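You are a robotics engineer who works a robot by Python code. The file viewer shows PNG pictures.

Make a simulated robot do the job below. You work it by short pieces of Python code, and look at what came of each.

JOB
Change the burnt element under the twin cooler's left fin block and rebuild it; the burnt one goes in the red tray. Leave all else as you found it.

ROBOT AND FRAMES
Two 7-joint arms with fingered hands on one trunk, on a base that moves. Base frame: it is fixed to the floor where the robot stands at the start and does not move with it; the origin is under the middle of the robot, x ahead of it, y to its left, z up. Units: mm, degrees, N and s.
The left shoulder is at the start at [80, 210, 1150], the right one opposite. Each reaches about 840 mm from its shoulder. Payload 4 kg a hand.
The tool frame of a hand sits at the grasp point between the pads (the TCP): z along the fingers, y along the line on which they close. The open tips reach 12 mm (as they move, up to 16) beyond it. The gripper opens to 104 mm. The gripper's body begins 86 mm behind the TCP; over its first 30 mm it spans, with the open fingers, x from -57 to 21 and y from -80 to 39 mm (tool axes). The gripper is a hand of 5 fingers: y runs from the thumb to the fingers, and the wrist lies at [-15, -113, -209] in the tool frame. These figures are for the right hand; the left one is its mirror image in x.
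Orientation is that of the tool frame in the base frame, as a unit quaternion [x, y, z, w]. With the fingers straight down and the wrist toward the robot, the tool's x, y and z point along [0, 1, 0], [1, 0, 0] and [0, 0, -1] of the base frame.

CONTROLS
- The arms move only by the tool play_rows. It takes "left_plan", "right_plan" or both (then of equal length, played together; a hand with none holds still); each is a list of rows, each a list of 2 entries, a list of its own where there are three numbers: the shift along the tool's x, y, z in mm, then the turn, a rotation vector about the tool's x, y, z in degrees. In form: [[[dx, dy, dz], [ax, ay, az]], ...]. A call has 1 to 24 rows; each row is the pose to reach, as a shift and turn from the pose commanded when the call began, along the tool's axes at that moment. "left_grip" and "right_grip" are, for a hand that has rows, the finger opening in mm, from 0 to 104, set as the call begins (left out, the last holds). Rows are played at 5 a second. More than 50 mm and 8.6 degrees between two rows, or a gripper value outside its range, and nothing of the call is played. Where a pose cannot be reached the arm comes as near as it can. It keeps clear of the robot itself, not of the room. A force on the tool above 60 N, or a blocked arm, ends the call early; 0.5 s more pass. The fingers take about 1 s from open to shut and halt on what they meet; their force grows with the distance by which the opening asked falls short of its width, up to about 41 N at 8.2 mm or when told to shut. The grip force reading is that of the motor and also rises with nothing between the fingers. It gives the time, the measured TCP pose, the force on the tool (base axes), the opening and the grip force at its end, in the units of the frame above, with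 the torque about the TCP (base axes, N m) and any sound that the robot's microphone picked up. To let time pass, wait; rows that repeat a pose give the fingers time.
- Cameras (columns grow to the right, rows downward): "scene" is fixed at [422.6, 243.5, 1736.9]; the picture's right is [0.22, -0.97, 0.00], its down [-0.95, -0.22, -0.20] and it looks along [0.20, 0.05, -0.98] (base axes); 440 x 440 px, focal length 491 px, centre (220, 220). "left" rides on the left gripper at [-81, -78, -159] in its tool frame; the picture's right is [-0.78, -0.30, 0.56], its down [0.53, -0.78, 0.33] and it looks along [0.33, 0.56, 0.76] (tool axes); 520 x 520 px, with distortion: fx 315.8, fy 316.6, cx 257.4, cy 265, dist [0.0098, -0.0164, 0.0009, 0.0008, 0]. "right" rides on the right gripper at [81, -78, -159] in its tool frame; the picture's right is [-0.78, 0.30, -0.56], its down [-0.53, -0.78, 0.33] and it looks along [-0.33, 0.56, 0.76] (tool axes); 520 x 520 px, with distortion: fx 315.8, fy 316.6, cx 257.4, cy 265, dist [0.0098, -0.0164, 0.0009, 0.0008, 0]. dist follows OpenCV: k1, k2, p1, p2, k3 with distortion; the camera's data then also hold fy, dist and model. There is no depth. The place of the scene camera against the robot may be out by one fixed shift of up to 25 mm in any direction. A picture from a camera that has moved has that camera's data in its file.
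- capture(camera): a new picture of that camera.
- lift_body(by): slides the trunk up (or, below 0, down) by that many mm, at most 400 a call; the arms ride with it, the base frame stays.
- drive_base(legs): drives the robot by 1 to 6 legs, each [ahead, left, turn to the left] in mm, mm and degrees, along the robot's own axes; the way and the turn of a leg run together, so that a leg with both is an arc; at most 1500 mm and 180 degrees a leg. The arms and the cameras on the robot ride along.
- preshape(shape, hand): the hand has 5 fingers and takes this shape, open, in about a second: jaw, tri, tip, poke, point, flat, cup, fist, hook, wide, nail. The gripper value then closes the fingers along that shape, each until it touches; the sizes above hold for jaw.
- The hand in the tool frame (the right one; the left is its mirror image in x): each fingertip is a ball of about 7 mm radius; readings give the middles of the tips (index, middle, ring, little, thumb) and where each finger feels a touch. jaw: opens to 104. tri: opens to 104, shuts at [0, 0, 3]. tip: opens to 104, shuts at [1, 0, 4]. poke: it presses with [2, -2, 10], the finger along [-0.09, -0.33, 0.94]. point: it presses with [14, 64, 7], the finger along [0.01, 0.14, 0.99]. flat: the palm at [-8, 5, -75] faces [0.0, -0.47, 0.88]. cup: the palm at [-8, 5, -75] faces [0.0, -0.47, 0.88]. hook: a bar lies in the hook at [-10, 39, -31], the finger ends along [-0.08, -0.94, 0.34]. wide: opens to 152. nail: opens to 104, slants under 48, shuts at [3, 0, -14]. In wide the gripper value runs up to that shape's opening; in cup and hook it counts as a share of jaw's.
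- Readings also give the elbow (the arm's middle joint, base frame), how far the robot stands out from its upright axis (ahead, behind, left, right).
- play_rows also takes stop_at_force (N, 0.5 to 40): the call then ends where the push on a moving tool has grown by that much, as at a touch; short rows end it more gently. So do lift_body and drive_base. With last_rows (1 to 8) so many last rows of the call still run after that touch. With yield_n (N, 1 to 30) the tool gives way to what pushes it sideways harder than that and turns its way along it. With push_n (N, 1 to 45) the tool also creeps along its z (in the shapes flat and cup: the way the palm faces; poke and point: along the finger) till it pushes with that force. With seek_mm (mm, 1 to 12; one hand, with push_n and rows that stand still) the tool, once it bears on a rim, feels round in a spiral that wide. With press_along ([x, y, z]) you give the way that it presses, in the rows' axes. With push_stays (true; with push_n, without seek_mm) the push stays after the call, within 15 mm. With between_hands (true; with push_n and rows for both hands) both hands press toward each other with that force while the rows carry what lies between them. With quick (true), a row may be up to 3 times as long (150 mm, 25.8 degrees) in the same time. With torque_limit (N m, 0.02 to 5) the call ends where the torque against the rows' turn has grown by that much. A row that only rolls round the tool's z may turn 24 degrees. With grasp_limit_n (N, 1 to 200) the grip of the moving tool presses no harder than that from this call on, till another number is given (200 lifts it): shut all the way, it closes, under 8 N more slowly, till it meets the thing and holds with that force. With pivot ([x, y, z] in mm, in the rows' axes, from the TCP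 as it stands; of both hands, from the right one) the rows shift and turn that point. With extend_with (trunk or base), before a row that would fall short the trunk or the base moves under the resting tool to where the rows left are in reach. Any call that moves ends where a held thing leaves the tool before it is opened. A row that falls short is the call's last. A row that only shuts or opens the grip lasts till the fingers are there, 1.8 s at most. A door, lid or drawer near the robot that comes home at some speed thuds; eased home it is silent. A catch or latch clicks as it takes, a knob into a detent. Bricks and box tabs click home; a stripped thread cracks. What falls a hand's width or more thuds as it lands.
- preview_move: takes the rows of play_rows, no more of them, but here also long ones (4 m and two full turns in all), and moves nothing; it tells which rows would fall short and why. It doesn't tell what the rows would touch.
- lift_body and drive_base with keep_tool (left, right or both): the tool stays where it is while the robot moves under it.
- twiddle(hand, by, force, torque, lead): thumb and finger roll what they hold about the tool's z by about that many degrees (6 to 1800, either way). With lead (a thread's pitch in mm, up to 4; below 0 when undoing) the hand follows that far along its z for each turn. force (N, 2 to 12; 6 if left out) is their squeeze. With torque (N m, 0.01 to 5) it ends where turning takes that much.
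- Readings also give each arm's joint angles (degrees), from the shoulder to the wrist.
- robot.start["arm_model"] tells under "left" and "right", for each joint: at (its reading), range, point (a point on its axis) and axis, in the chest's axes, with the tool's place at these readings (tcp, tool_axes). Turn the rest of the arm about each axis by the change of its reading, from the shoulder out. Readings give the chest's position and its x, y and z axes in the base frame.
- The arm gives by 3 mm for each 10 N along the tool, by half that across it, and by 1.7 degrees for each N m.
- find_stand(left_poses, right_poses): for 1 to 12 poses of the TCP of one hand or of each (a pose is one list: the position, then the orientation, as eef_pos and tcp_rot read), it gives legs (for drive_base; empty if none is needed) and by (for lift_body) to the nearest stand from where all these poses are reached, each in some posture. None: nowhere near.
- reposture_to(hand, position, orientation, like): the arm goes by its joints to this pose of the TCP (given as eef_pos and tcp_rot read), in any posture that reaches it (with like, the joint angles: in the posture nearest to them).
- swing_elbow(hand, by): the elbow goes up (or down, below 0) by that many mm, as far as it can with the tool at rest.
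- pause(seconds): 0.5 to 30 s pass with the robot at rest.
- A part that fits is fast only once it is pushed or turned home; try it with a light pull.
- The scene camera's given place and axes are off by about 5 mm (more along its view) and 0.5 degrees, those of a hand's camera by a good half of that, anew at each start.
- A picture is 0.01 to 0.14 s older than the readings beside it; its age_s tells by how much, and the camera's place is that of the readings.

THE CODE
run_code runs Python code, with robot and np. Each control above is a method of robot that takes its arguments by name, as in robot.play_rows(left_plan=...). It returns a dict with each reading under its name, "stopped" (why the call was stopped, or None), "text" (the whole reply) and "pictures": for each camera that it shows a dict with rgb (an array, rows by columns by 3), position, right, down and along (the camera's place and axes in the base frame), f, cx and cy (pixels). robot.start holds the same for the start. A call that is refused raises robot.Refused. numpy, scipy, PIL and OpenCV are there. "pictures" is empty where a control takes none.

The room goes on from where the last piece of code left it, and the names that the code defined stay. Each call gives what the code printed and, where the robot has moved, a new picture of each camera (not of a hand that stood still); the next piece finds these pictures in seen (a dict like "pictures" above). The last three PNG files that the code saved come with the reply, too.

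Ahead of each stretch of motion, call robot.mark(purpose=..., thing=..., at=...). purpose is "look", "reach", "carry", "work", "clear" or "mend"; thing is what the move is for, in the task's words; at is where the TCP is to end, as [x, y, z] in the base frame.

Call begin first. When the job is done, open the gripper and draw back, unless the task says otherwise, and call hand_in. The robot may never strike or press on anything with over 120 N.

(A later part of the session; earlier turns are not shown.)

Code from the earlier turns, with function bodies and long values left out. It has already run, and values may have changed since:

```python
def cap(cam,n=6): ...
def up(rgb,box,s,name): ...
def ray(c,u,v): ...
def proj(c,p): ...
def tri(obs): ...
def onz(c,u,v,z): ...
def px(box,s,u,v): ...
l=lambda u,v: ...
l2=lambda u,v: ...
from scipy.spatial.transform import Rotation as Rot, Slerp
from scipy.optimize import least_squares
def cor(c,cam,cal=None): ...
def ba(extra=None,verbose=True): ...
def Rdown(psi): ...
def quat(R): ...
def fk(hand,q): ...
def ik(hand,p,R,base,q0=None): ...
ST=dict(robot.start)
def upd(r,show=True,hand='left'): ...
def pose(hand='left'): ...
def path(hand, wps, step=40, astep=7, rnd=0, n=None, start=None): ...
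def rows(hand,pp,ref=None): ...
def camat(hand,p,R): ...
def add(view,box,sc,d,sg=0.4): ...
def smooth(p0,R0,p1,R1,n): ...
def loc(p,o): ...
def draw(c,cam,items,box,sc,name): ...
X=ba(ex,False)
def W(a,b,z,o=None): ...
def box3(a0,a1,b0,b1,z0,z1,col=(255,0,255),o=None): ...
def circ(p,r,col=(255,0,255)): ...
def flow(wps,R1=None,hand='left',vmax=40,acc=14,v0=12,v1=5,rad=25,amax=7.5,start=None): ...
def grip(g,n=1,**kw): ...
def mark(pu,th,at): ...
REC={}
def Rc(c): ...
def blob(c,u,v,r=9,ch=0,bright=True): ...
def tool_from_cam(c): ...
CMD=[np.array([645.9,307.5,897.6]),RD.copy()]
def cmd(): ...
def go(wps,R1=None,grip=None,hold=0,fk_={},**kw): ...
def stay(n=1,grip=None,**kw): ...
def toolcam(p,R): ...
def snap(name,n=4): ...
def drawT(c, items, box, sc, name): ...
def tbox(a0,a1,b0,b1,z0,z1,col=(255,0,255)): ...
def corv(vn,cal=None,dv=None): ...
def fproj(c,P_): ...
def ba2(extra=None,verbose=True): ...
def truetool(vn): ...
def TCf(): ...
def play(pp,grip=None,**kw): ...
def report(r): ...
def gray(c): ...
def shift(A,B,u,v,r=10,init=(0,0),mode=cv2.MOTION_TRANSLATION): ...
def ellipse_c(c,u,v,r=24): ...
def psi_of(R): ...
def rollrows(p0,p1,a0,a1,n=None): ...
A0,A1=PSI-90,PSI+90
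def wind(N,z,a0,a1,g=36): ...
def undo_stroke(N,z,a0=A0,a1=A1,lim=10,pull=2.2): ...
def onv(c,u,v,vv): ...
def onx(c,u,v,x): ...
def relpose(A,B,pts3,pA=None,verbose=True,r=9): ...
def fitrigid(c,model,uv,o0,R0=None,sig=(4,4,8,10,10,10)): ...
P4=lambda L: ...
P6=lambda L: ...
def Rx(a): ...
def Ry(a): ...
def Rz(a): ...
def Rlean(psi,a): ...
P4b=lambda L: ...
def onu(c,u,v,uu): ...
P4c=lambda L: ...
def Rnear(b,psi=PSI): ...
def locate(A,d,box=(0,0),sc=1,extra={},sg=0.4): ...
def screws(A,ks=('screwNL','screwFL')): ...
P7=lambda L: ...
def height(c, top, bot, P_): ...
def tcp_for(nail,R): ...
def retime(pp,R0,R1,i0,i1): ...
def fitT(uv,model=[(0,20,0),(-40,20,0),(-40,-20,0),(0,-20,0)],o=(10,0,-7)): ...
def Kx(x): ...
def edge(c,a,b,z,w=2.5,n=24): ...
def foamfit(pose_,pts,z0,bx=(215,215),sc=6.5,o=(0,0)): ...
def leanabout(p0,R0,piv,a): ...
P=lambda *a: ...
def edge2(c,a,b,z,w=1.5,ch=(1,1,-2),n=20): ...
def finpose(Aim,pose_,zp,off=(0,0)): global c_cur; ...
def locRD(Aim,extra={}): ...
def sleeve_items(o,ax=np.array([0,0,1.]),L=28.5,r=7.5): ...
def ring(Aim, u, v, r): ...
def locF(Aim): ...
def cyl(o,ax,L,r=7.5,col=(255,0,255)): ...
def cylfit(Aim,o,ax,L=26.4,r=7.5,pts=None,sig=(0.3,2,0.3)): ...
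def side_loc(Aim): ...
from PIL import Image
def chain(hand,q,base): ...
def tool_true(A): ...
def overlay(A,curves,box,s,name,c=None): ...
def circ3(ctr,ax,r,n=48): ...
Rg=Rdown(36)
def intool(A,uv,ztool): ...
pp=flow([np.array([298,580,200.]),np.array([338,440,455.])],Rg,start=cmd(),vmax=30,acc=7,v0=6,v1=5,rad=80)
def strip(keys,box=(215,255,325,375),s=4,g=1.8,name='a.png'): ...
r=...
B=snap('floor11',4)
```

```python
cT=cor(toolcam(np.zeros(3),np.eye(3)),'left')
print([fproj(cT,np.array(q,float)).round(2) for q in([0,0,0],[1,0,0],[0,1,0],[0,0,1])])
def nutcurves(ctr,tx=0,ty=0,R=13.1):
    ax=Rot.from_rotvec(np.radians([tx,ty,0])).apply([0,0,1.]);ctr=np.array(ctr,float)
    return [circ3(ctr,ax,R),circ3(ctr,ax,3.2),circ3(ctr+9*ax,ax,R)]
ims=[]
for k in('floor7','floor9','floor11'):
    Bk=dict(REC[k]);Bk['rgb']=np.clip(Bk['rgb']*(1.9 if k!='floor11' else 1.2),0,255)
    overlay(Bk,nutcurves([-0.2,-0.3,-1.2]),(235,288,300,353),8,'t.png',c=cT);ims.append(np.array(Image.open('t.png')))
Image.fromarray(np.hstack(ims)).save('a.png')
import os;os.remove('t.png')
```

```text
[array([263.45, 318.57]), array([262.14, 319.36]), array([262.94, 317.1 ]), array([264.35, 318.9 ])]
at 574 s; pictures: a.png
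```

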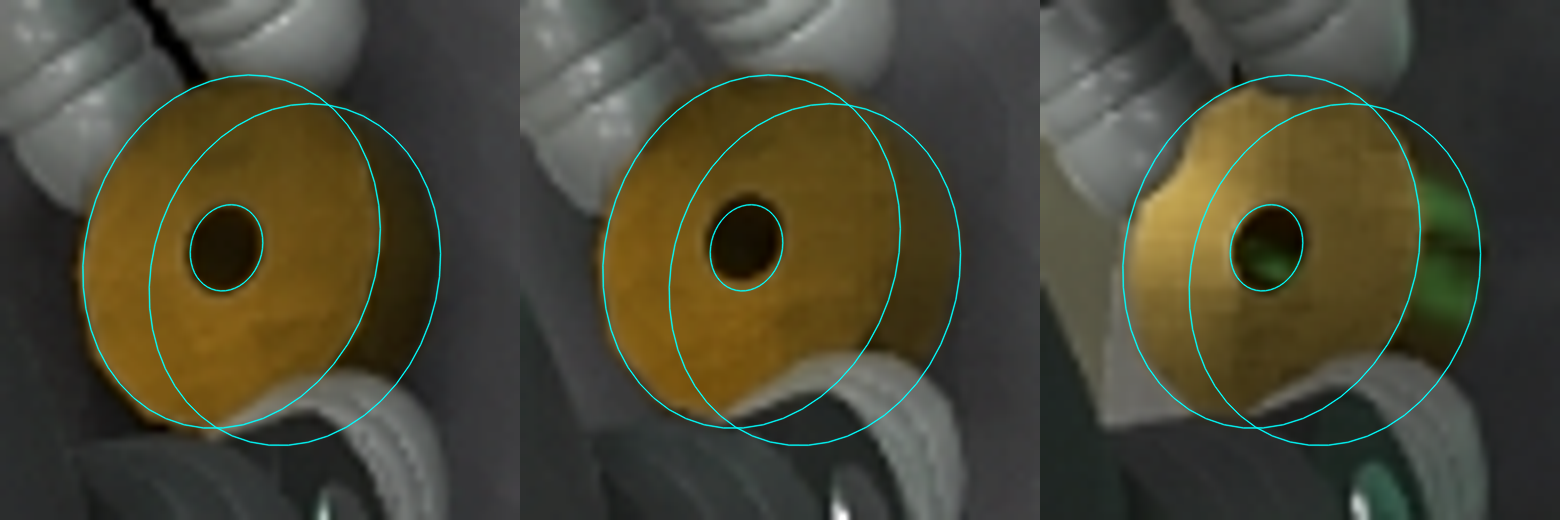

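```python
snap('floor12',6)
ims=[]
for k,ctr,tx in(('floor9',[0,0.4,-1.2],4),('floor10',[-0.1,0,-0.8],8),('floor11',[-0.1,0,-0.8],8),('floor12',[-0.1,0,-0.8],8)):
    Bk=dict(REC[k]);Bk['rgb']=np.clip(Bk['rgb']*(1.9 if k in('floor9','floor10') else 1.2),0,255)
    overlay(Bk,nutcurves(ctr,tx),(235,288,300,353),8,'t.png',c=cT);ims.append(np.array(Image.open('t.png')))
Image.fromarray(np.vstack([np.hstack(ims[:2]),np.hstack(ims[2:])])).save('a.png');os.remove('t.png')
```

```text
at 574 s; pictures: a.png
```

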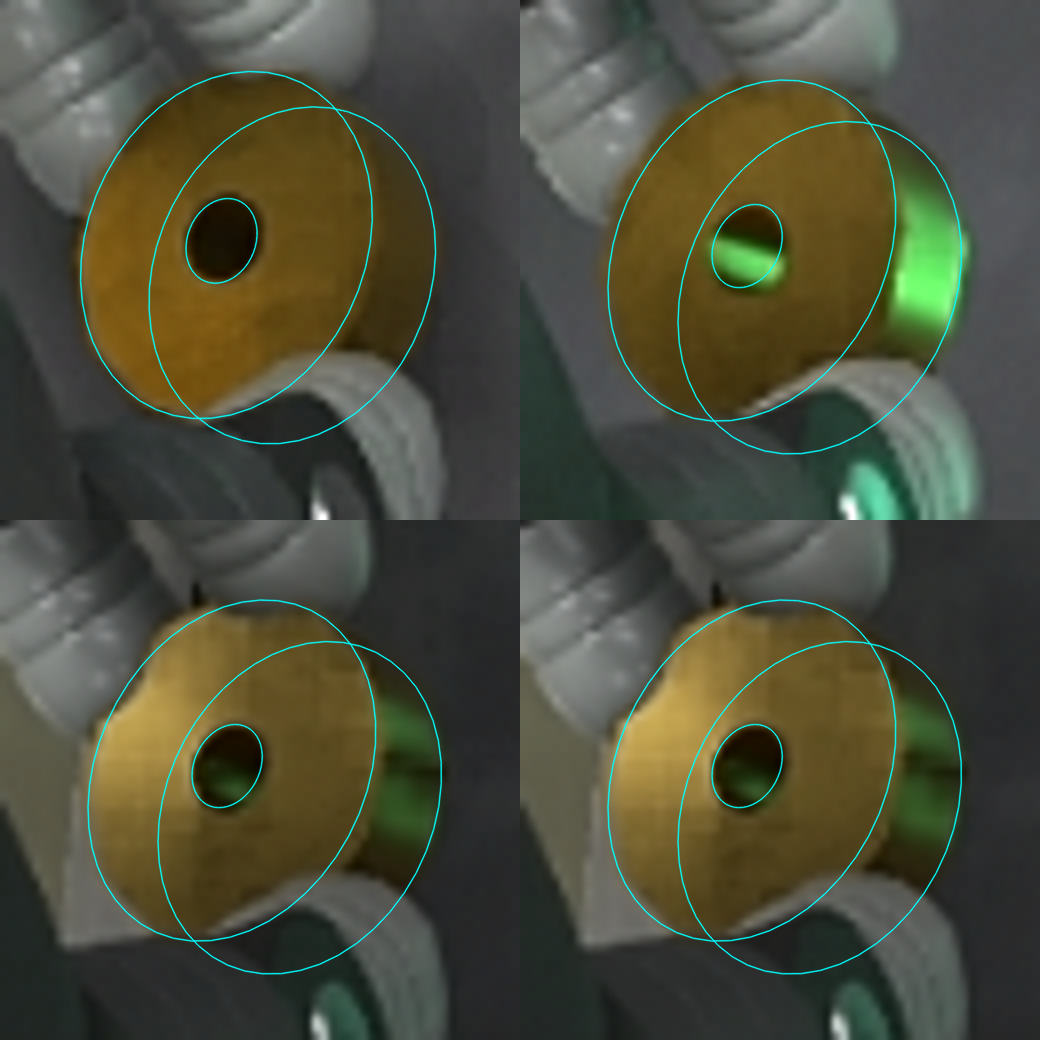

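```python
mark('carry','thumb nut',[553,335,960])
r=upd(robot.drive_base(legs=[[215.,-105.,0.]]))
for k in ('robot x, y, heading','right_eef_pos','left_elbow','chest position','left_joint angles','left_fingertips'): print(k,r[k])
CMD[0],CMD[1]=pose()
A=snap('back0',6);strip(('floor10','floor11','back0'),g=1.2)
draw_=overlay(A,[circ3(X[k],[0,0,1],3) for k in ('screwNL','screwFL','screwNR','screwFR','nutRN','nutRF','studN','studF','orange','matNR')],(60,60,460,460),3,'b.png')
```

```text
t 576.8 stop None | p [553.9 335.  960.4] psi 36.00 zax [ 0.  0. -1.] F [0.6, 0.0, -1.3] T [0.01, -0.03, 0.01] gap 18.7 gf 10.5
    {'left_touch': [[-4.8, 10.5, 4.6], [6.0, 11.1, 3.9], None, None, [0.6, -12.6, 2.9]]}
robot x, y, heading [214.4, 121.0, -0.2]
right_eef_pos [560.8, -140.6, 1019.9]
left_elbow [271.4, 631.1, 1175.4]
chest position [216.7, 124.3, 1143.9]
left_joint angles [91.5, 96.8, -85.8, 127.9, 110.6, -54.0, -21.4]
left_fingertips [[-9.2, 14.1, 3.7], [8.9, 14.3, 4.2], [25.5, -4.9, -64.2], [36.1, -6.0, -69.5], [-0.3, -18.0, 3.3]]
at 577 s; pictures: scene, right, left, a.png, b.png
```

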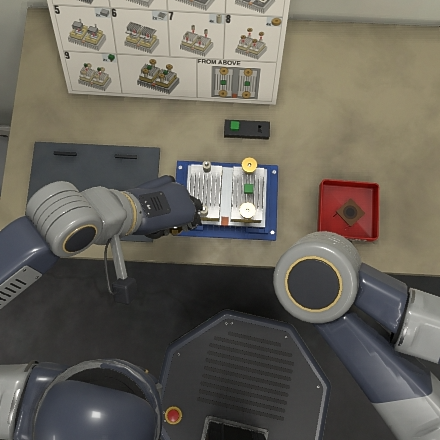

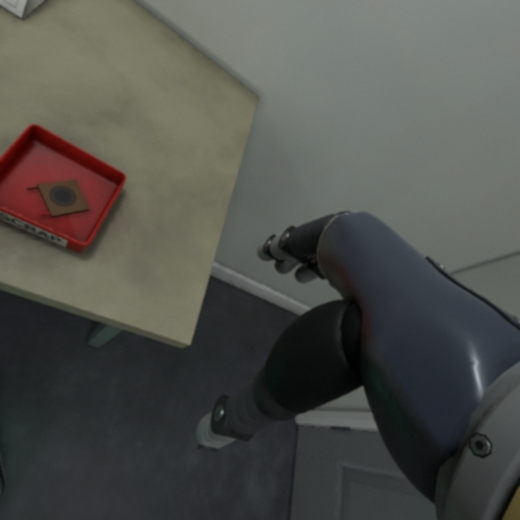

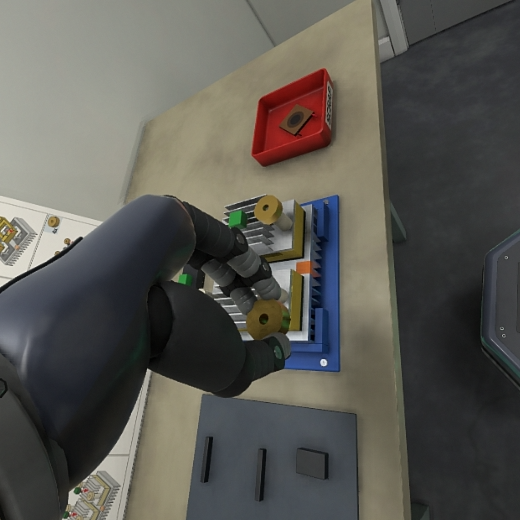

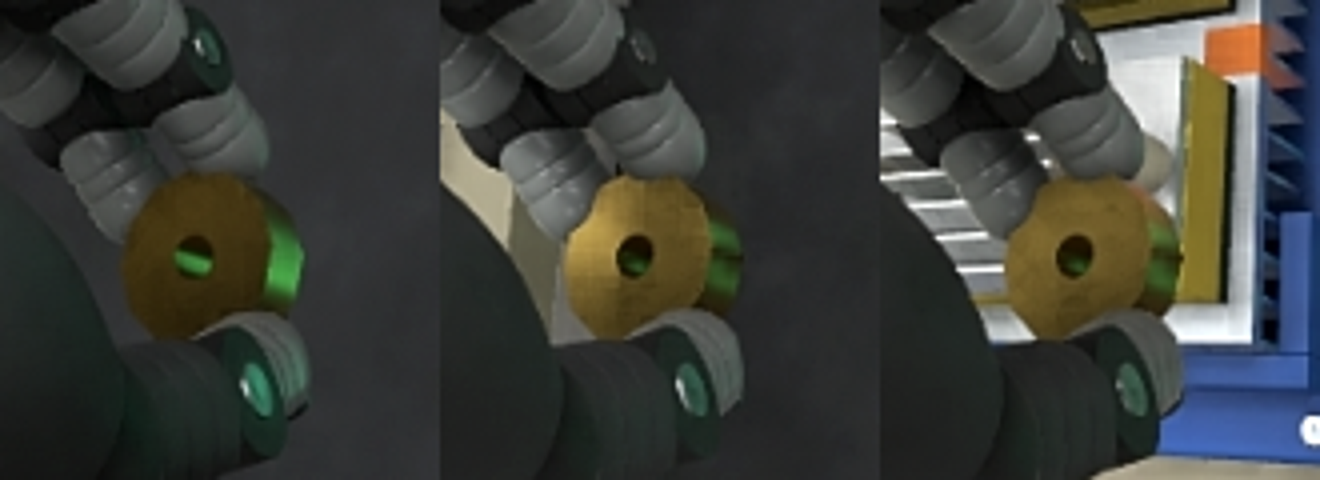

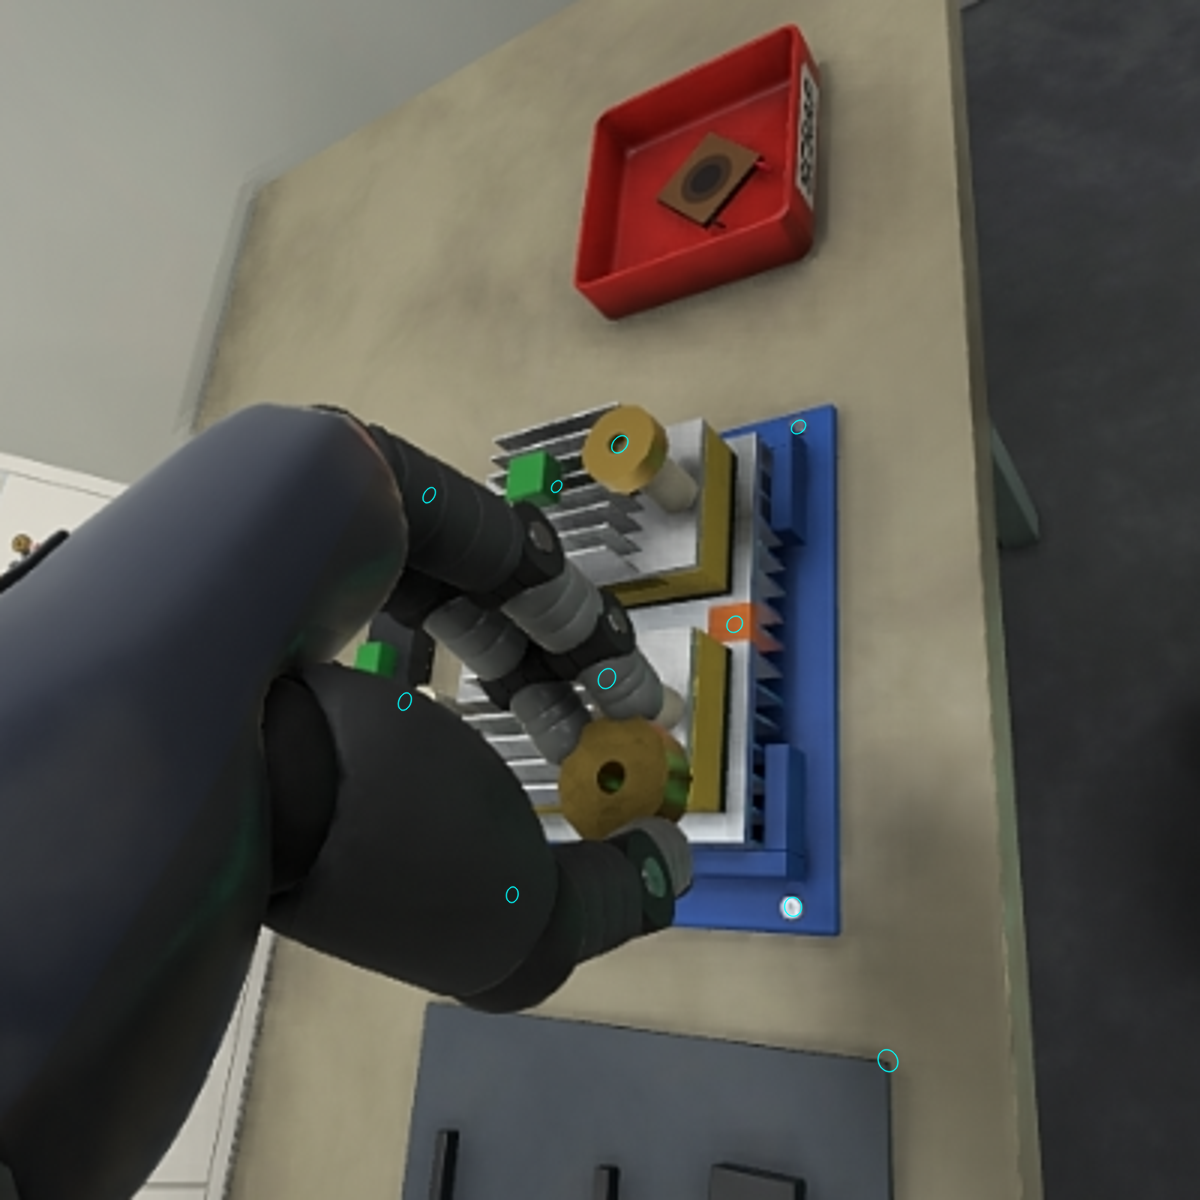

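```python
mark('carry','thumb nut',[606,302,906])
pp=smooth(cmd()[0],cmd()[1],np.array([605.7,302.2,930.]),Rdown(A1),11)
print(robot.preview_move(left_plan=rows('left',pp,cmd()))['text'])
r=play(pp)
print(ST['left_joint angles'],ST['left_fingertips'])
A=snap('n_hover',8)
overlay(A,[circ3(X[k],[0,0,1],3) for k in ('screwNL','screwFL','screwNR','screwFR','nutRN','nutRF','studN','studF','orange','matNR')],(120,120,520,520),3,'b.png')
up(A['rgb'],(230,285,310,365),12,'a.png')
```

```text
every row is in reach
left fingertips at the last pose, as now bent (base frame): [[622.0, 296.0, 926.0], [619.0, 314.0, 926.0], [597.0, 326.0, 995.0], [594.0, 338.0, 1000.0], [588.0, 300.0, 927.0]]
t 580.1 stop=None cmd [605.7 302.2 930. ] meas-cmd [-0.4  0.  -0.8] rot [-0.16 -0.01 -0.08] F [0.9, -0.7, -1.1] T [0.01, -0.02, 0.02] gap 19.3 gf 9.7
    {'left_touch': [[-4.4, 10.7, 3.2], [5.8, 12.2, 3.3], None, None, [0.1, -12.9, 3.3]]}
[56.7, 98.9, -94.8, 134.4, 55.4, -80.2, 93.1] [[-8.8, 14.6, 2.5], [8.8, 15.1, 2.9], [25.5, -4.9, -64.2], [36.1, -6.0, -69.5], [-0.3, -18.0, 3.3]]
at 580 s; pictures: scene, left, b.png, a.png
```

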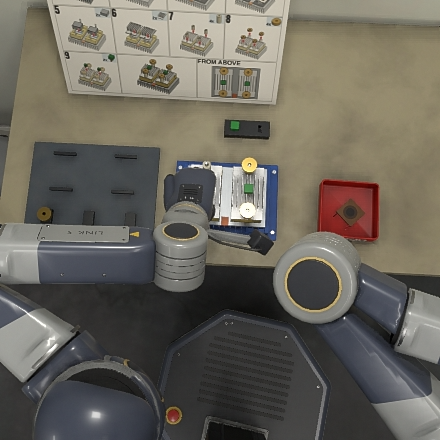

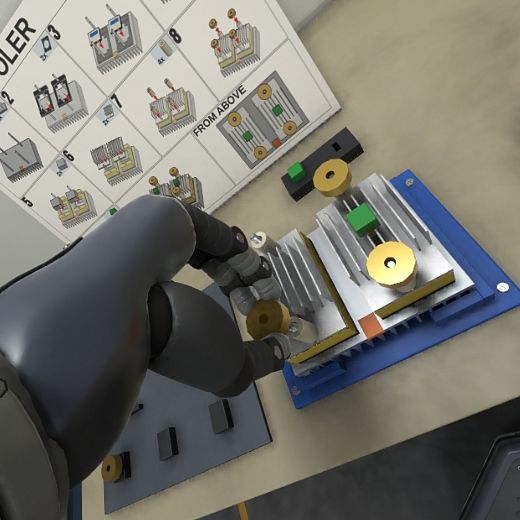

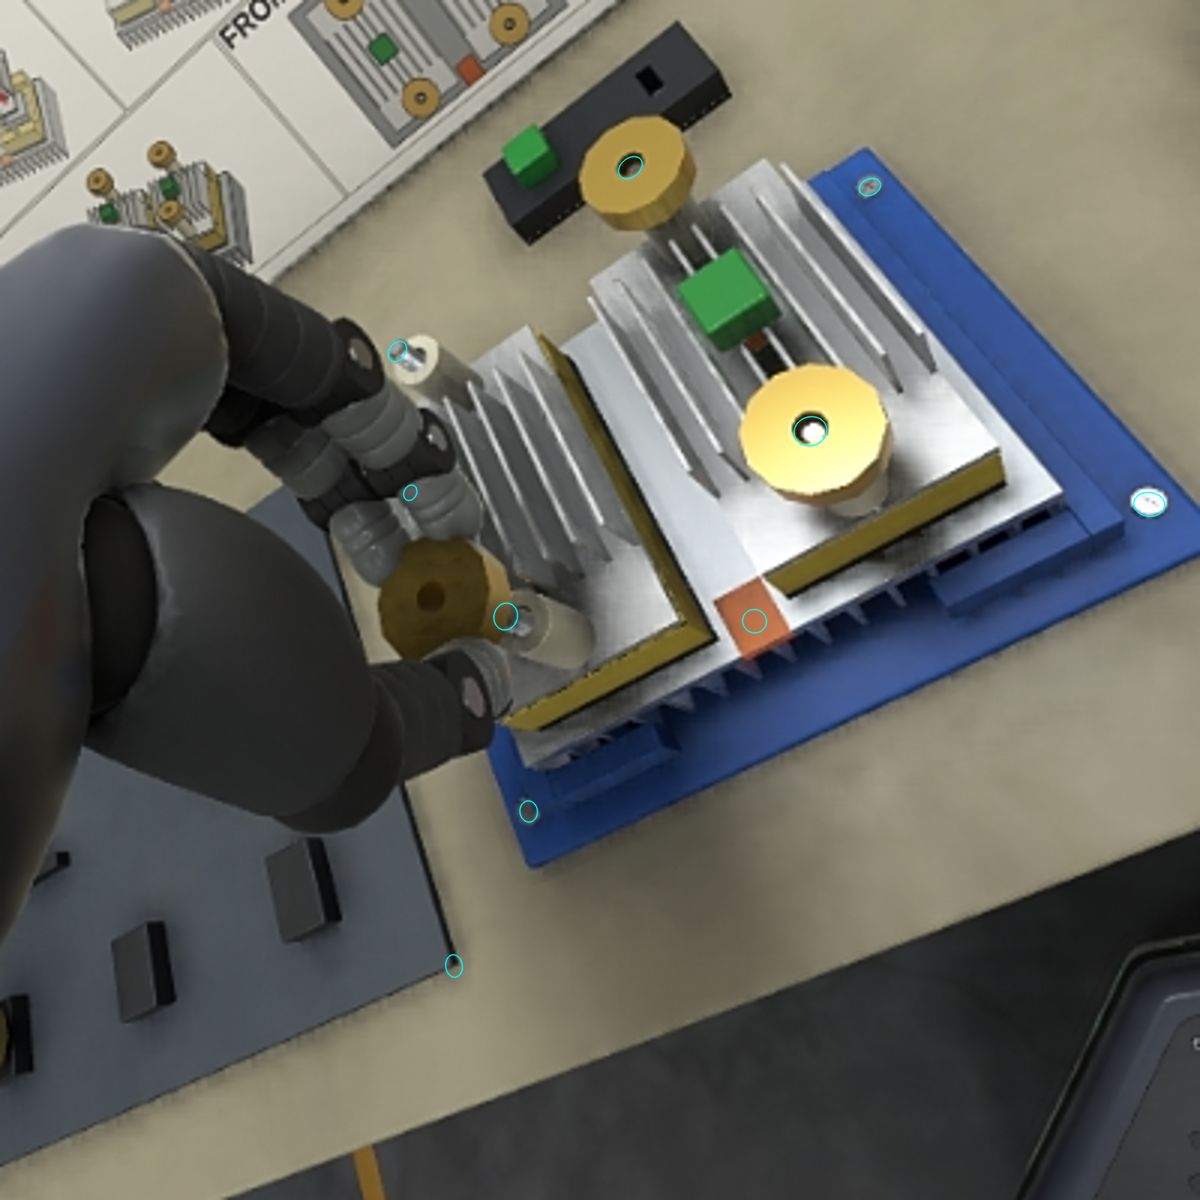

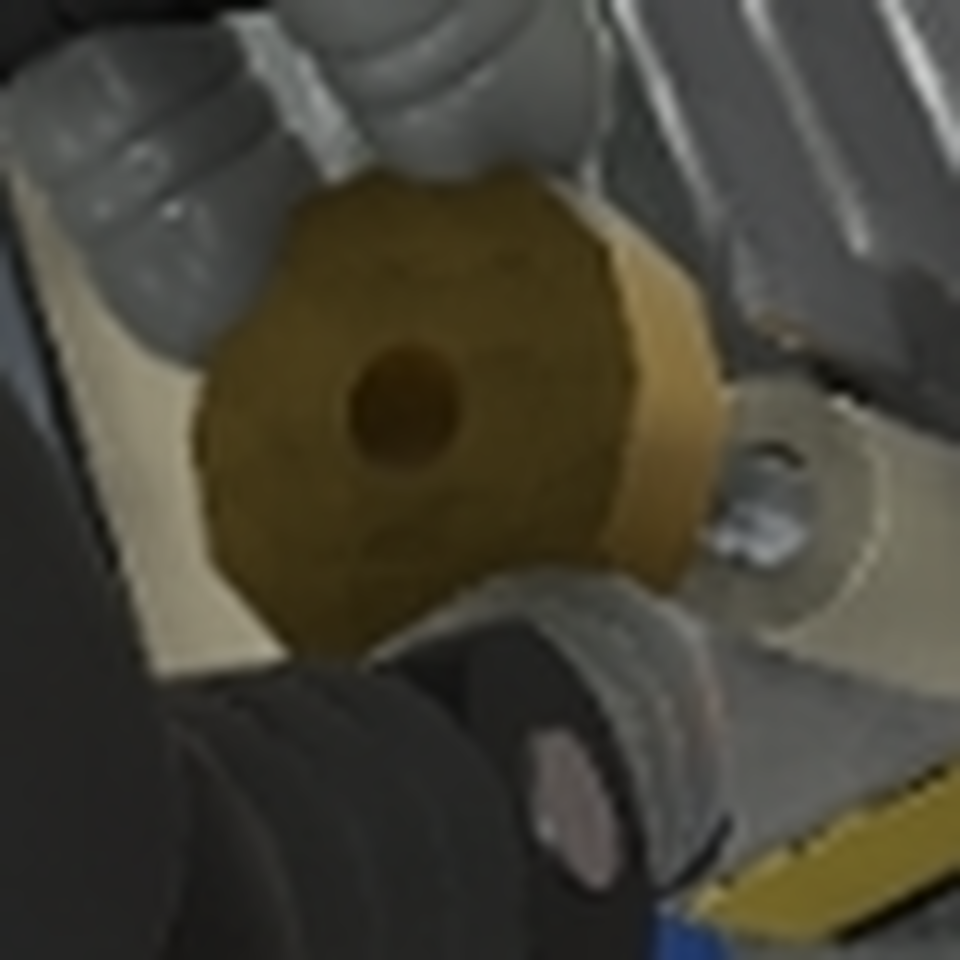

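```python
def locA1(A,ks=('screwNR','nutRF','screwFR','screwNL')):
    c=cor(A,'left');ex={}
    for k in ks:
        uv=proj(c,X[k])
        if not(12<uv[0]<508 and 12<uv[1]<508): continue
        ex[k]=blob(A,*uv,r=(5 if 'nut' in k else 7 if k=='screwNR' else 5),ch=0,bright=not k.startswith('nut'))
    return ex
ex=locA1(A);print(ex)
pT,RT=locate(A,{'nutRN':(811,429),'matNR':(455,966)},(120,120),3,extra=ex)
def fitnut(top,bot,hole,box,s,z0=-0.8,R=13.05):
    top=[px(box,s,*q) for q in top];bot=[px(box,s,*q) for q in bot];hole=px(box,s,*hole)
    def f(x):
        ax=Rot.from_rotvec(np.radians([x[3],x[4],0])).apply([0,0,1.]);out=[]
        for pts,dz in((top,0),(bot,x[5])):
            cu=fproj(cT,circ3(x[:3]+dz*ax,ax,R,360));cc=cu.mean(0)
            for q in pts:
                d=np.linalg.norm(cu-q,axis=1);i=d.argmin();t=cu[(i+1)%360]-cu[i-1 if i else -2];n=np.array([t[1],-t[0]]);n/=np.linalg.norm(n);out.append((q-cu[i])@n/0.35)
        return np.r_[out,(fproj(cT,x[:3])-hole)/0.15,(x[2]-z0)/1.0,(x[5]-9.2)/0.3]
    so=least_squares(f,[0,0,z0,3,0,9.2]);print('fit',so.x.round(2),np.sqrt((so.fun**2).mean()).round(2));return so.x
xn=fitnut([(195,445),(205,378),(212,565),(285,655),(330,185),(385,168),(525,165),(600,235),(635,375),(615,500),(603,545)],[(690,285),(725,400),(710,520),(680,585)],(405,408),(230,285),12)
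overlay(A,nutcurves(xn[:3],xn[3],xn[4]),(230,285,310,365),12,'a.png',c=cT)
ax=Rot.from_rotvec(np.radians([xn[3],xn[4],0])).apply([0,0,1.]);bot=xn[:3]+13*ax
print('bore bottom in tool',bot,'world',pT+RT@bot,'stud',X['studN'],X['nutLN'])
```

```text
{'screwNR': array([502.56, 286.69]), 'nutRF': array([329.58, 174.32]), 'screwFR': array([409.16, 181.41]), 'screwNL': array([294.95, 390.54])}
rms 0.36 true [-4.220e+01  4.000e-01  9.304e+02] true-cmd [-1.26  0.07  0.38] [-0.12  0.11 -0.16]
fit [-0.64 -0.7  -1.34  1.28  0.67  8.95] 0.93
bore bottom in tool [-0.48906704 -0.99434882 11.65512196] world [603.50876491 301.61077343 918.72857083] stud [606.22199128 301.70797407 899.89991542] [605.73125638 301.97558298 903.93141095]
at 580 s; pictures: a.png
```

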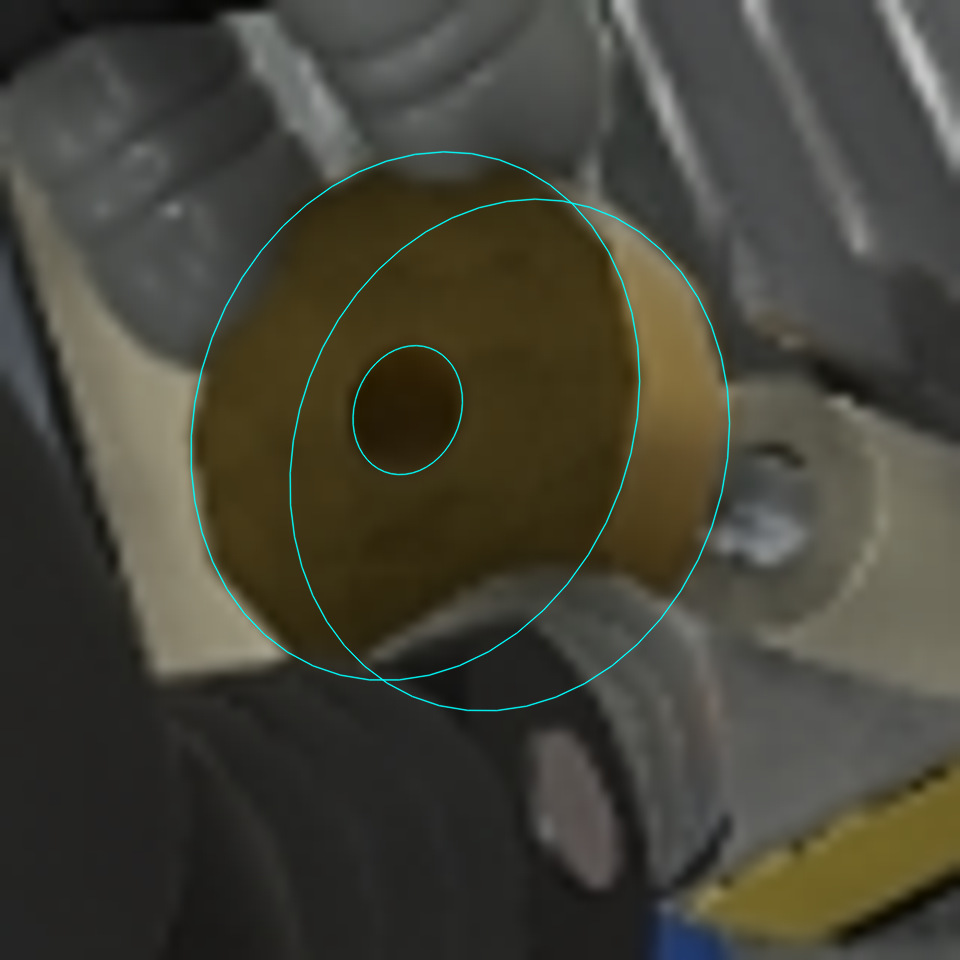

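```python
cA=cor(toolcam(pT,RT),'left')
sN=np.array([606.0,301.8,0])
overlay(A,[circ3(sN+[0,0,891.3],[0,0,1],7.3),circ3(sN+[0,0,891.3],[0,0,1],3.3),circ3(sN+[0,0,900],[0,0,1],2.5),circ3(sN+[0,0,864.5],[0,0,1],7.3)],(270,305,330,355),16,'a.png',c=cA)
sF=np.array([686.7,315.7,0])
overlay(A,[circ3(sF+[0,0,891.3],[0,0,1],7.3),circ3(sF+[0,0,900],[0,0,1],2.5)],(240,222,290,262),16,'b.png',c=cA)
```

```text
at 580 s; pictures: a.png, b.png
```

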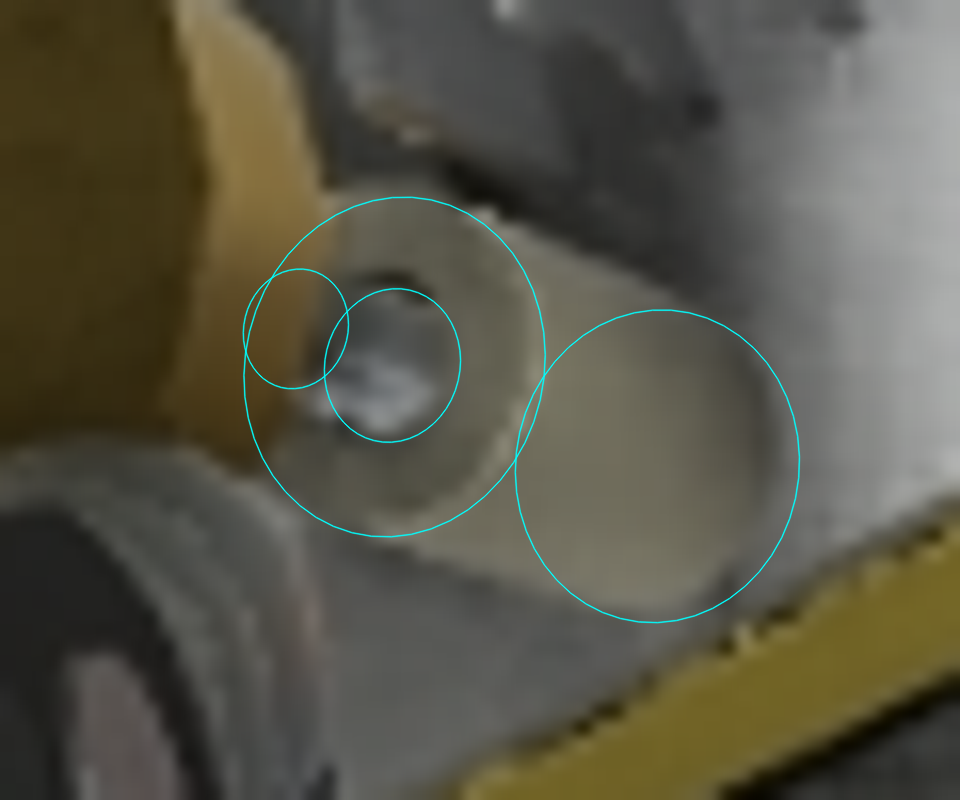

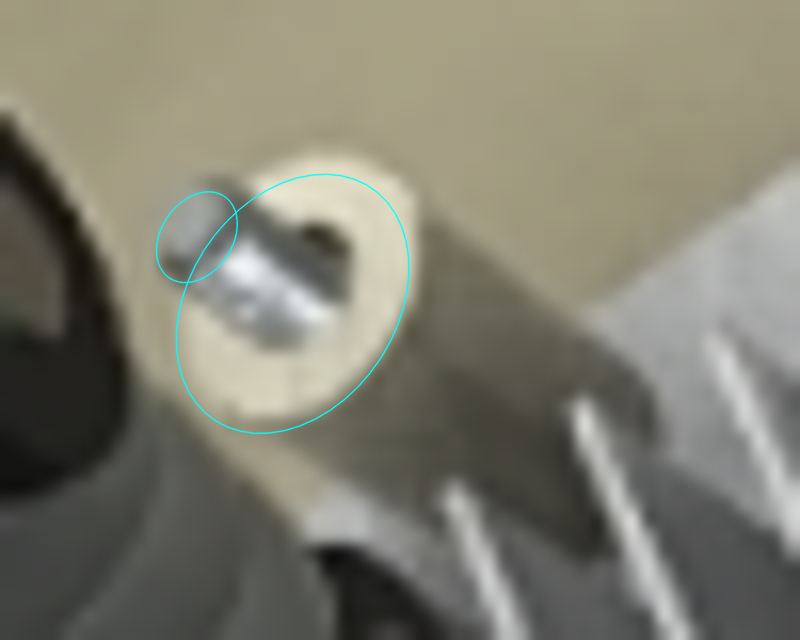

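```python
d=np.array([606.0,301.8,0])-(pT+RT@bot);d[2]=0
p=cmd()[0]+d;print(p)
r=play([(p*[1,1,0]+[0,0,z],Rdown(A1)) for z in (926,920,916,914,914)])
A=snap('n_hover2',8);ex=locA1(A);c=cor(A,'left');ex['nutRN']=None;ex.pop('nutRN')
pT2,RT2=relpose(REC['n_hover'],A,[X[k] for k in('screwNR','screwFR','screwNL','nutRN','nutRF','orange','greenR','matNR','pedM','holderR','holderL','studF')],pA=(pT,RT))
print('hole',blob(A,263.3,318.5,r=5,bright=False),blob(REC['n_hover'],263.3,318.5,r=5,bright=False),'bore bottom',pT2+RT2@bot)
up(A['rgb'],(230,285,310,365),12,'a.png')
```

```text
[608.19123509 302.38922657 930.        ]
t 581.5 stop=None cmd [608.2 302.4 914. ] meas-cmd [-1.  -0.3 -0.2] rot [-0.16 -0.01 -0.08] F [0.2, 1.0, -0.3] T [0.01, 0.02, 0.02] gap 19.3 gf 9.8
    {'left_touch': [[-4.5, 10.9, 3.2], [5.8, 12.4, 2.3], None, None, [-0.3, -13.2, 3.0]]}
n 10 rms 0.43 true [607.5 302.1 914. ] [-3.93e+01 -3.00e-01  9.14e+02] true-cmd [-0.7  -0.33 -0.02] [-0.16  0.15 -0.11]
hole [263.44 318.42] [263.25 318.76] bore bottom [606.55620773 301.38312124 902.33352347]
at 581 s; pictures: scene, left, a.png
```

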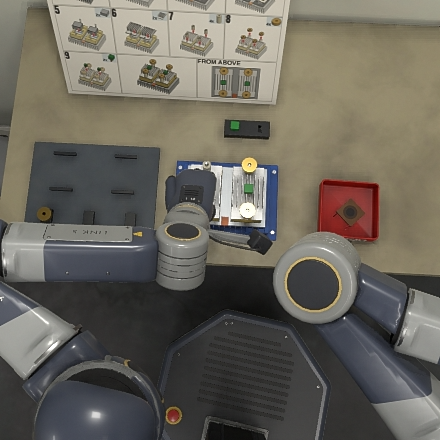

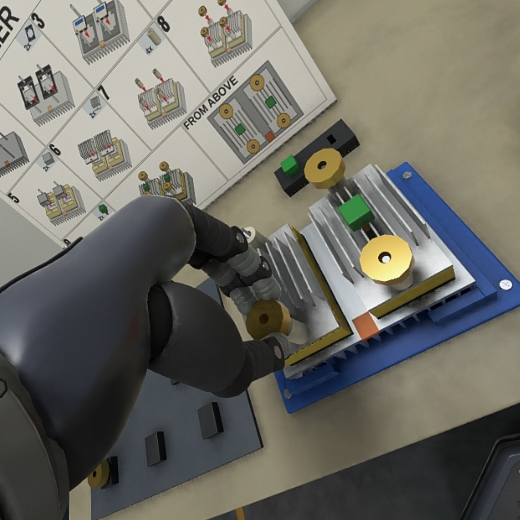

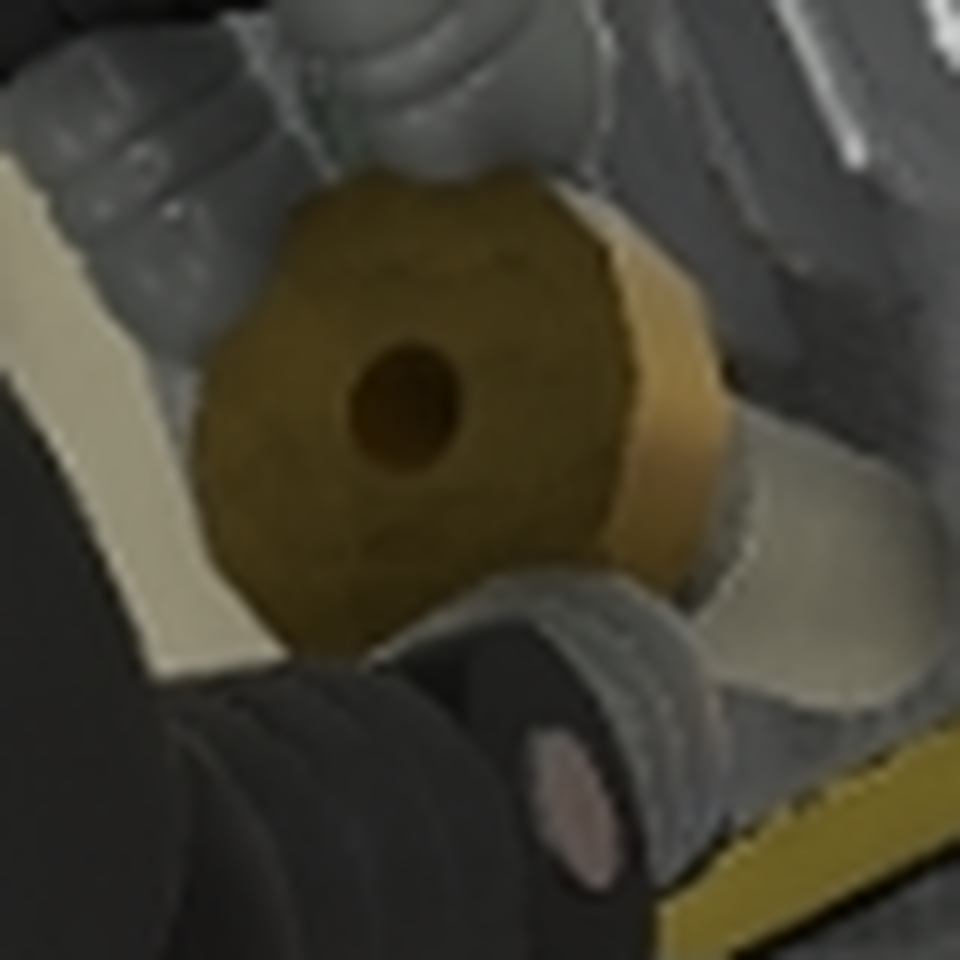

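```python
p=cmd()[0]+[-0.45,0.3,0]
r=play([(p*[1,1,0]+[0,0,z],Rdown(A1)) for z in (913,912,911,910,909,908.2,907.4,906.7,906,905.3,904.6)],stop_at_force=2.0)
A=snap('n_on',8)
L1=[X[k] for k in('screwNR','screwFR','screwNL','nutRN','nutRF','orange','greenR','matNR','pedM','holderR','holderL')]
pT3,RT3=relpose(REC['n_hover2'],A,L1,pA=(pT2,RT2))
h=blob(A,263.3,318.5,r=5,bright=False);print('hole',h,'bore bottom',pT3+RT3@bot)
up(A['rgb'],(230,285,310,365),12,'a.png')
```

```text
planned end [607.7 302.7 904.6]
t 583.3 stop=stopped in row 7 (left hand): the force on the tool changed by as much as was asked; the commanded pose now lies on the row's line, as far along as the tool got cmd [607.7 302.7 908.2] meas-cmd [-0.6 -0.6  0. ] rot [-0.16 -0.01 -0.08] F [-1.2, -2.2, 0.2] T [-0.01, 0.01, 0.01] gap 17.1 gf 9.5
    {'left_touch': [[-5.7, 11.5, 4.7], [6.3, 12.0, 4.1], None, None, [-0.3, -12.9, 3.1]]}
n 10 rms 0.36 true [606.5 302.7 910. ] [-4.02e+01  5.00e-01  9.10e+02] true-cmd [-1.27 -0.    1.76] [-0.11  0.2  -0.09]
hole [264.3  317.91] bore bottom [605.52962332 302.02187004 898.3092364 ]
at 583 s; pictures: scene, left, a.png
```

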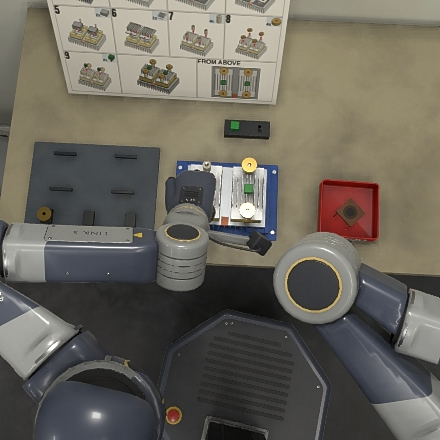

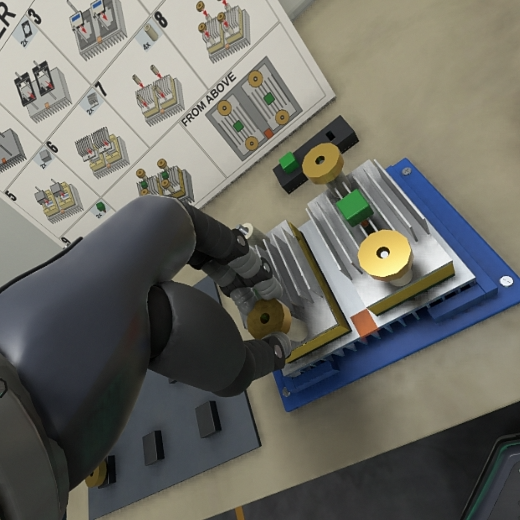

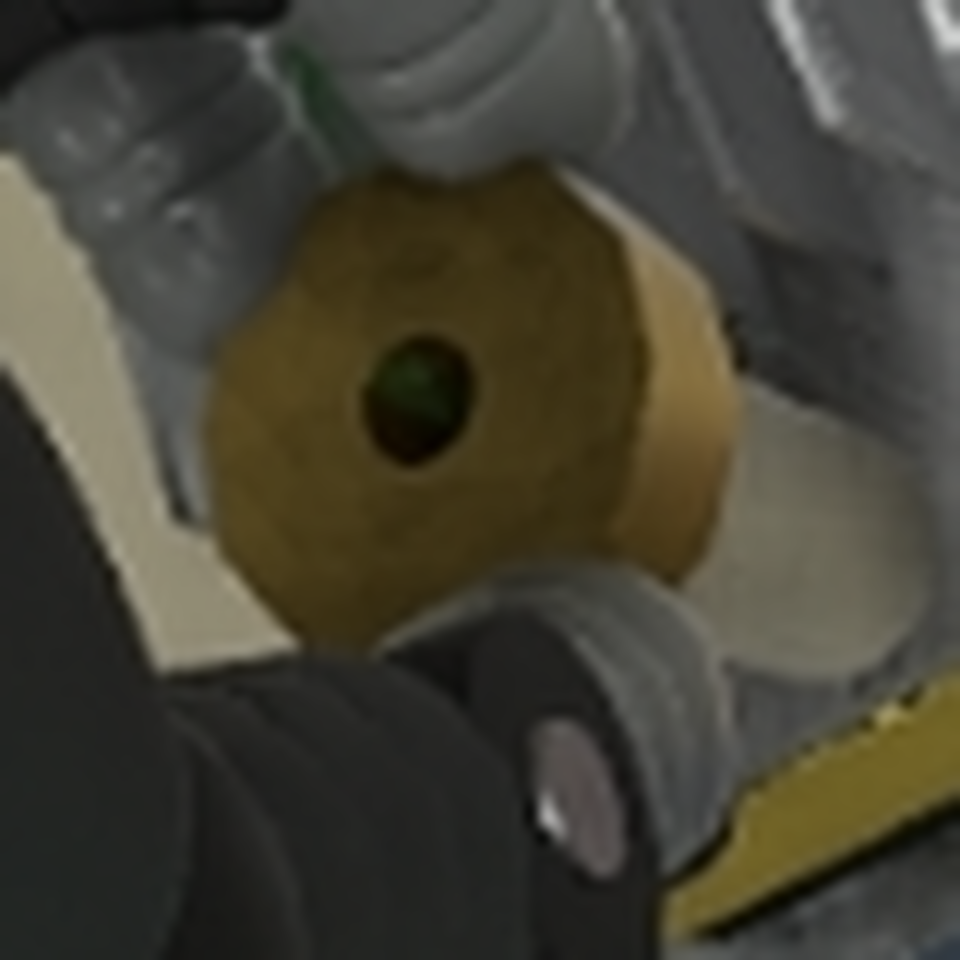

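```python
CMD[0][2]=909.8
p=cmd()[0]+[-0.25,-0.7,0]
r=play([(p*[1,1,0]+[0,0,z],Rdown(A1)) for z in (909.6,909,908.3,907.6,907,906.4,905.8,905.2,904.6)],stop_at_force=3.0)
A=snap('n_on2',8)
pT4,RT4=relpose(REC['n_hover2'],A,L1,pA=(pT2,RT2))
h=blob(A,263.3,318.5,r=5,bright=False);print('hole',h,'bore bottom',pT4+RT4@bot,ST['left_fingertips'])
up(A['rgb'],(230,285,310,365),12,'a.png')
```

```text
planned end [607.5 302.  904.6]
t 585.0 stop=stopped in row 6 (left hand): the force on the tool changed by as much as was asked; the commanded pose now lies on the row's line, as far along as the tool got cmd [607.5 302.  908.3] meas-cmd [-1.5  0.2  0. ] rot [ 0.    0.   -0.01] F [-0.6, 0.2, 0.7] T [0.01, -0.02, 0.01] gap 16.9 gf 10.0
    {'left_touch': [[-5.6, 11.0, 3.9], [5.8, 11.9, 4.1], None, None, [0.5, -13.6, 3.1]]}
n 10 rms 0.41 true [606.8 302.2 908.8] [-39.9  -0.  908.8] true-cmd [-0.73  0.22  0.48] [-0.03  0.12 -0.04]
hole [264.18 318.87] bore bottom [605.83259561 301.55898215 897.12386942] [[-9.0, 14.2, 3.6], [8.7, 14.6, 5.3], [25.5, -4.9, -64.2], [36.1, -6.0, -69.5], [-0.2, -19.4, 2.9]]
at 585 s; pictures: scene, a.png
```

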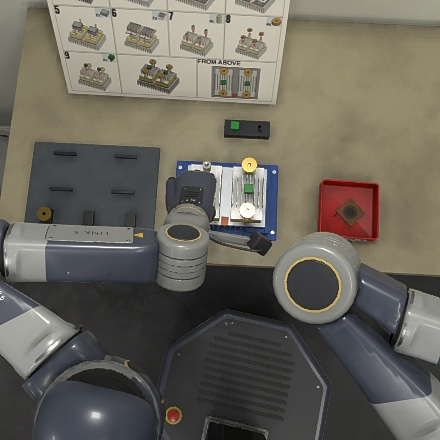

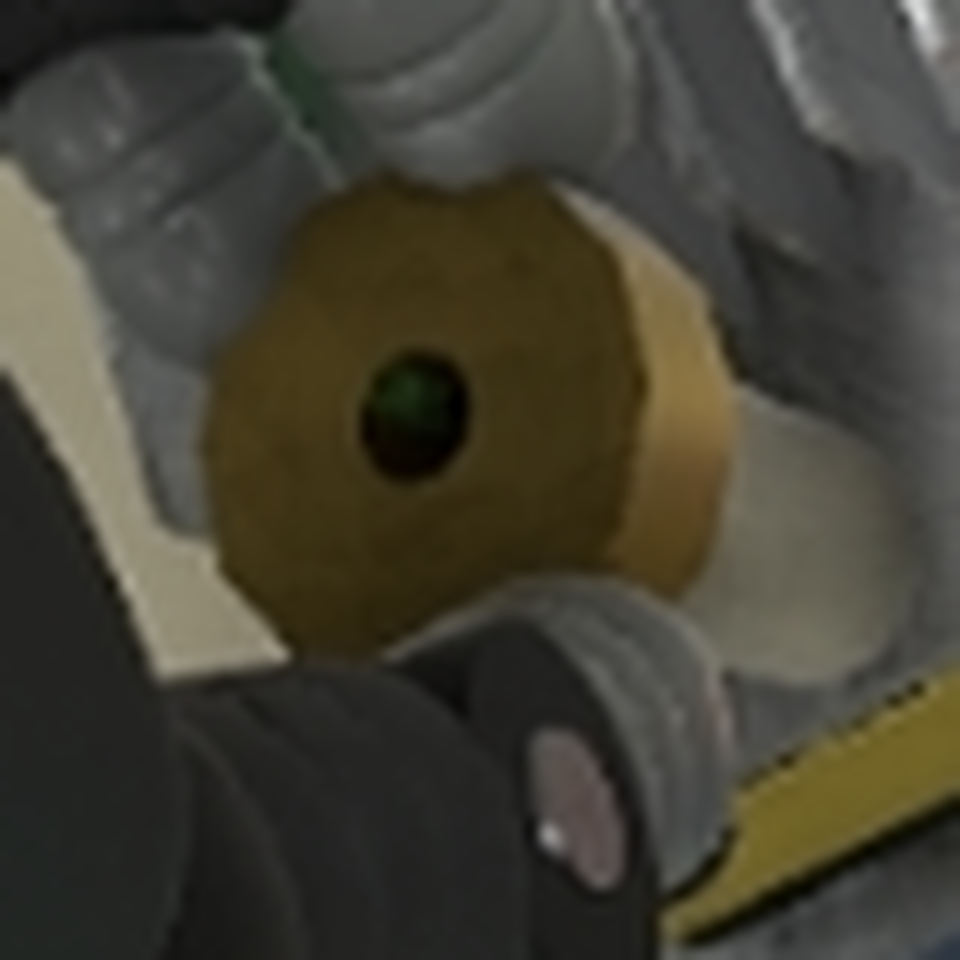

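```python
def nutz(A,pR,stud,uv=None):
    c=cor(toolcam(*pR),'left');uv=blob(A,263.6,318.5,r=5,bright=False) if uv is None else uv
    zs=np.arange(895,925,0.1);P_=np.array([onz(c,*uv,z) for z in zs]);e=np.linalg.norm(P_[:,:2]-stud[:2],axis=1);i=e.argmin()
    return zs[i].round(1),(P_[i,:2]-stud[:2]).round(2),uv
import io,contextlib
_onz=onz
print('now',nutz(A,(pT4,RT4),sN))
for k in('nutN_1','nutN_2','nutN_5','nutN_free','nutN_up'):
    pR=relpose(REC['n_hover2'],REC[k],L1,pA=(pT2,RT2));print(k,nutz(REC[k],pR,sN))
strip(('nutN_1','nutN_5','nutN_free','n_on2'),box=(235,285,315,355),s=4,g=1.3)
```

```text
now (np.float64(909.0), array([ 0.3, -0.2]), array([264.26, 318.84]))
n 8 rms 0.58 true [606.2 298.5 902.8] [-41.1  -3.6 902.8] true-cmd [ 0.74 -4.33  1.25] [-0.77  0.07  0.06]
nutN_1 (np.float64(903.0), array([ 1.1, -0.8]), array([259.56, 318.32]))
n 9 rms 0.43 true [605.3 302.1 904.7] [-4.140e+01  1.000e-01  9.047e+02] true-cmd [-0.09 -0.7   0.68] [-0.24  0.22  0.4 ]
nutN_2 (np.float64(905.6), array([0., 0.]), array([262.81, 317.05]))
n 10 rms 0.58 true [605.7 302.5 905.9] [-4.100e+01  4.000e-01  9.059e+02] true-cmd [-0.07 -0.25 -0.4 ] [-0.04  0.23  0.32]
nutN_5 (np.float64(907.1), array([0., 0.]), array([263.16, 317.29]))
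n 10 rms 0.39 true [605.9 302.7 909.4] [-4.070e+01  6.000e-01  9.094e+02] true-cmd [ 0.17 -0.03  1.15] [0.04 0.09 0.43]
nutN_free (np.float64(910.1), array([-0.3,  0.4]), array([263.54, 318.45]))
n 10 rms 0.59 true [604.2 302.4 918.4] [-4.240e+01  5.000e-01  9.184e+02] true-cmd [-1.49 -0.34  1.17] [0.09 0.05 0.3 ]
nutN_up (np.float64(915.8), array([-1.4,  1.1]), array([265. , 319.2]))
at 585 s; pictures: a.png
```

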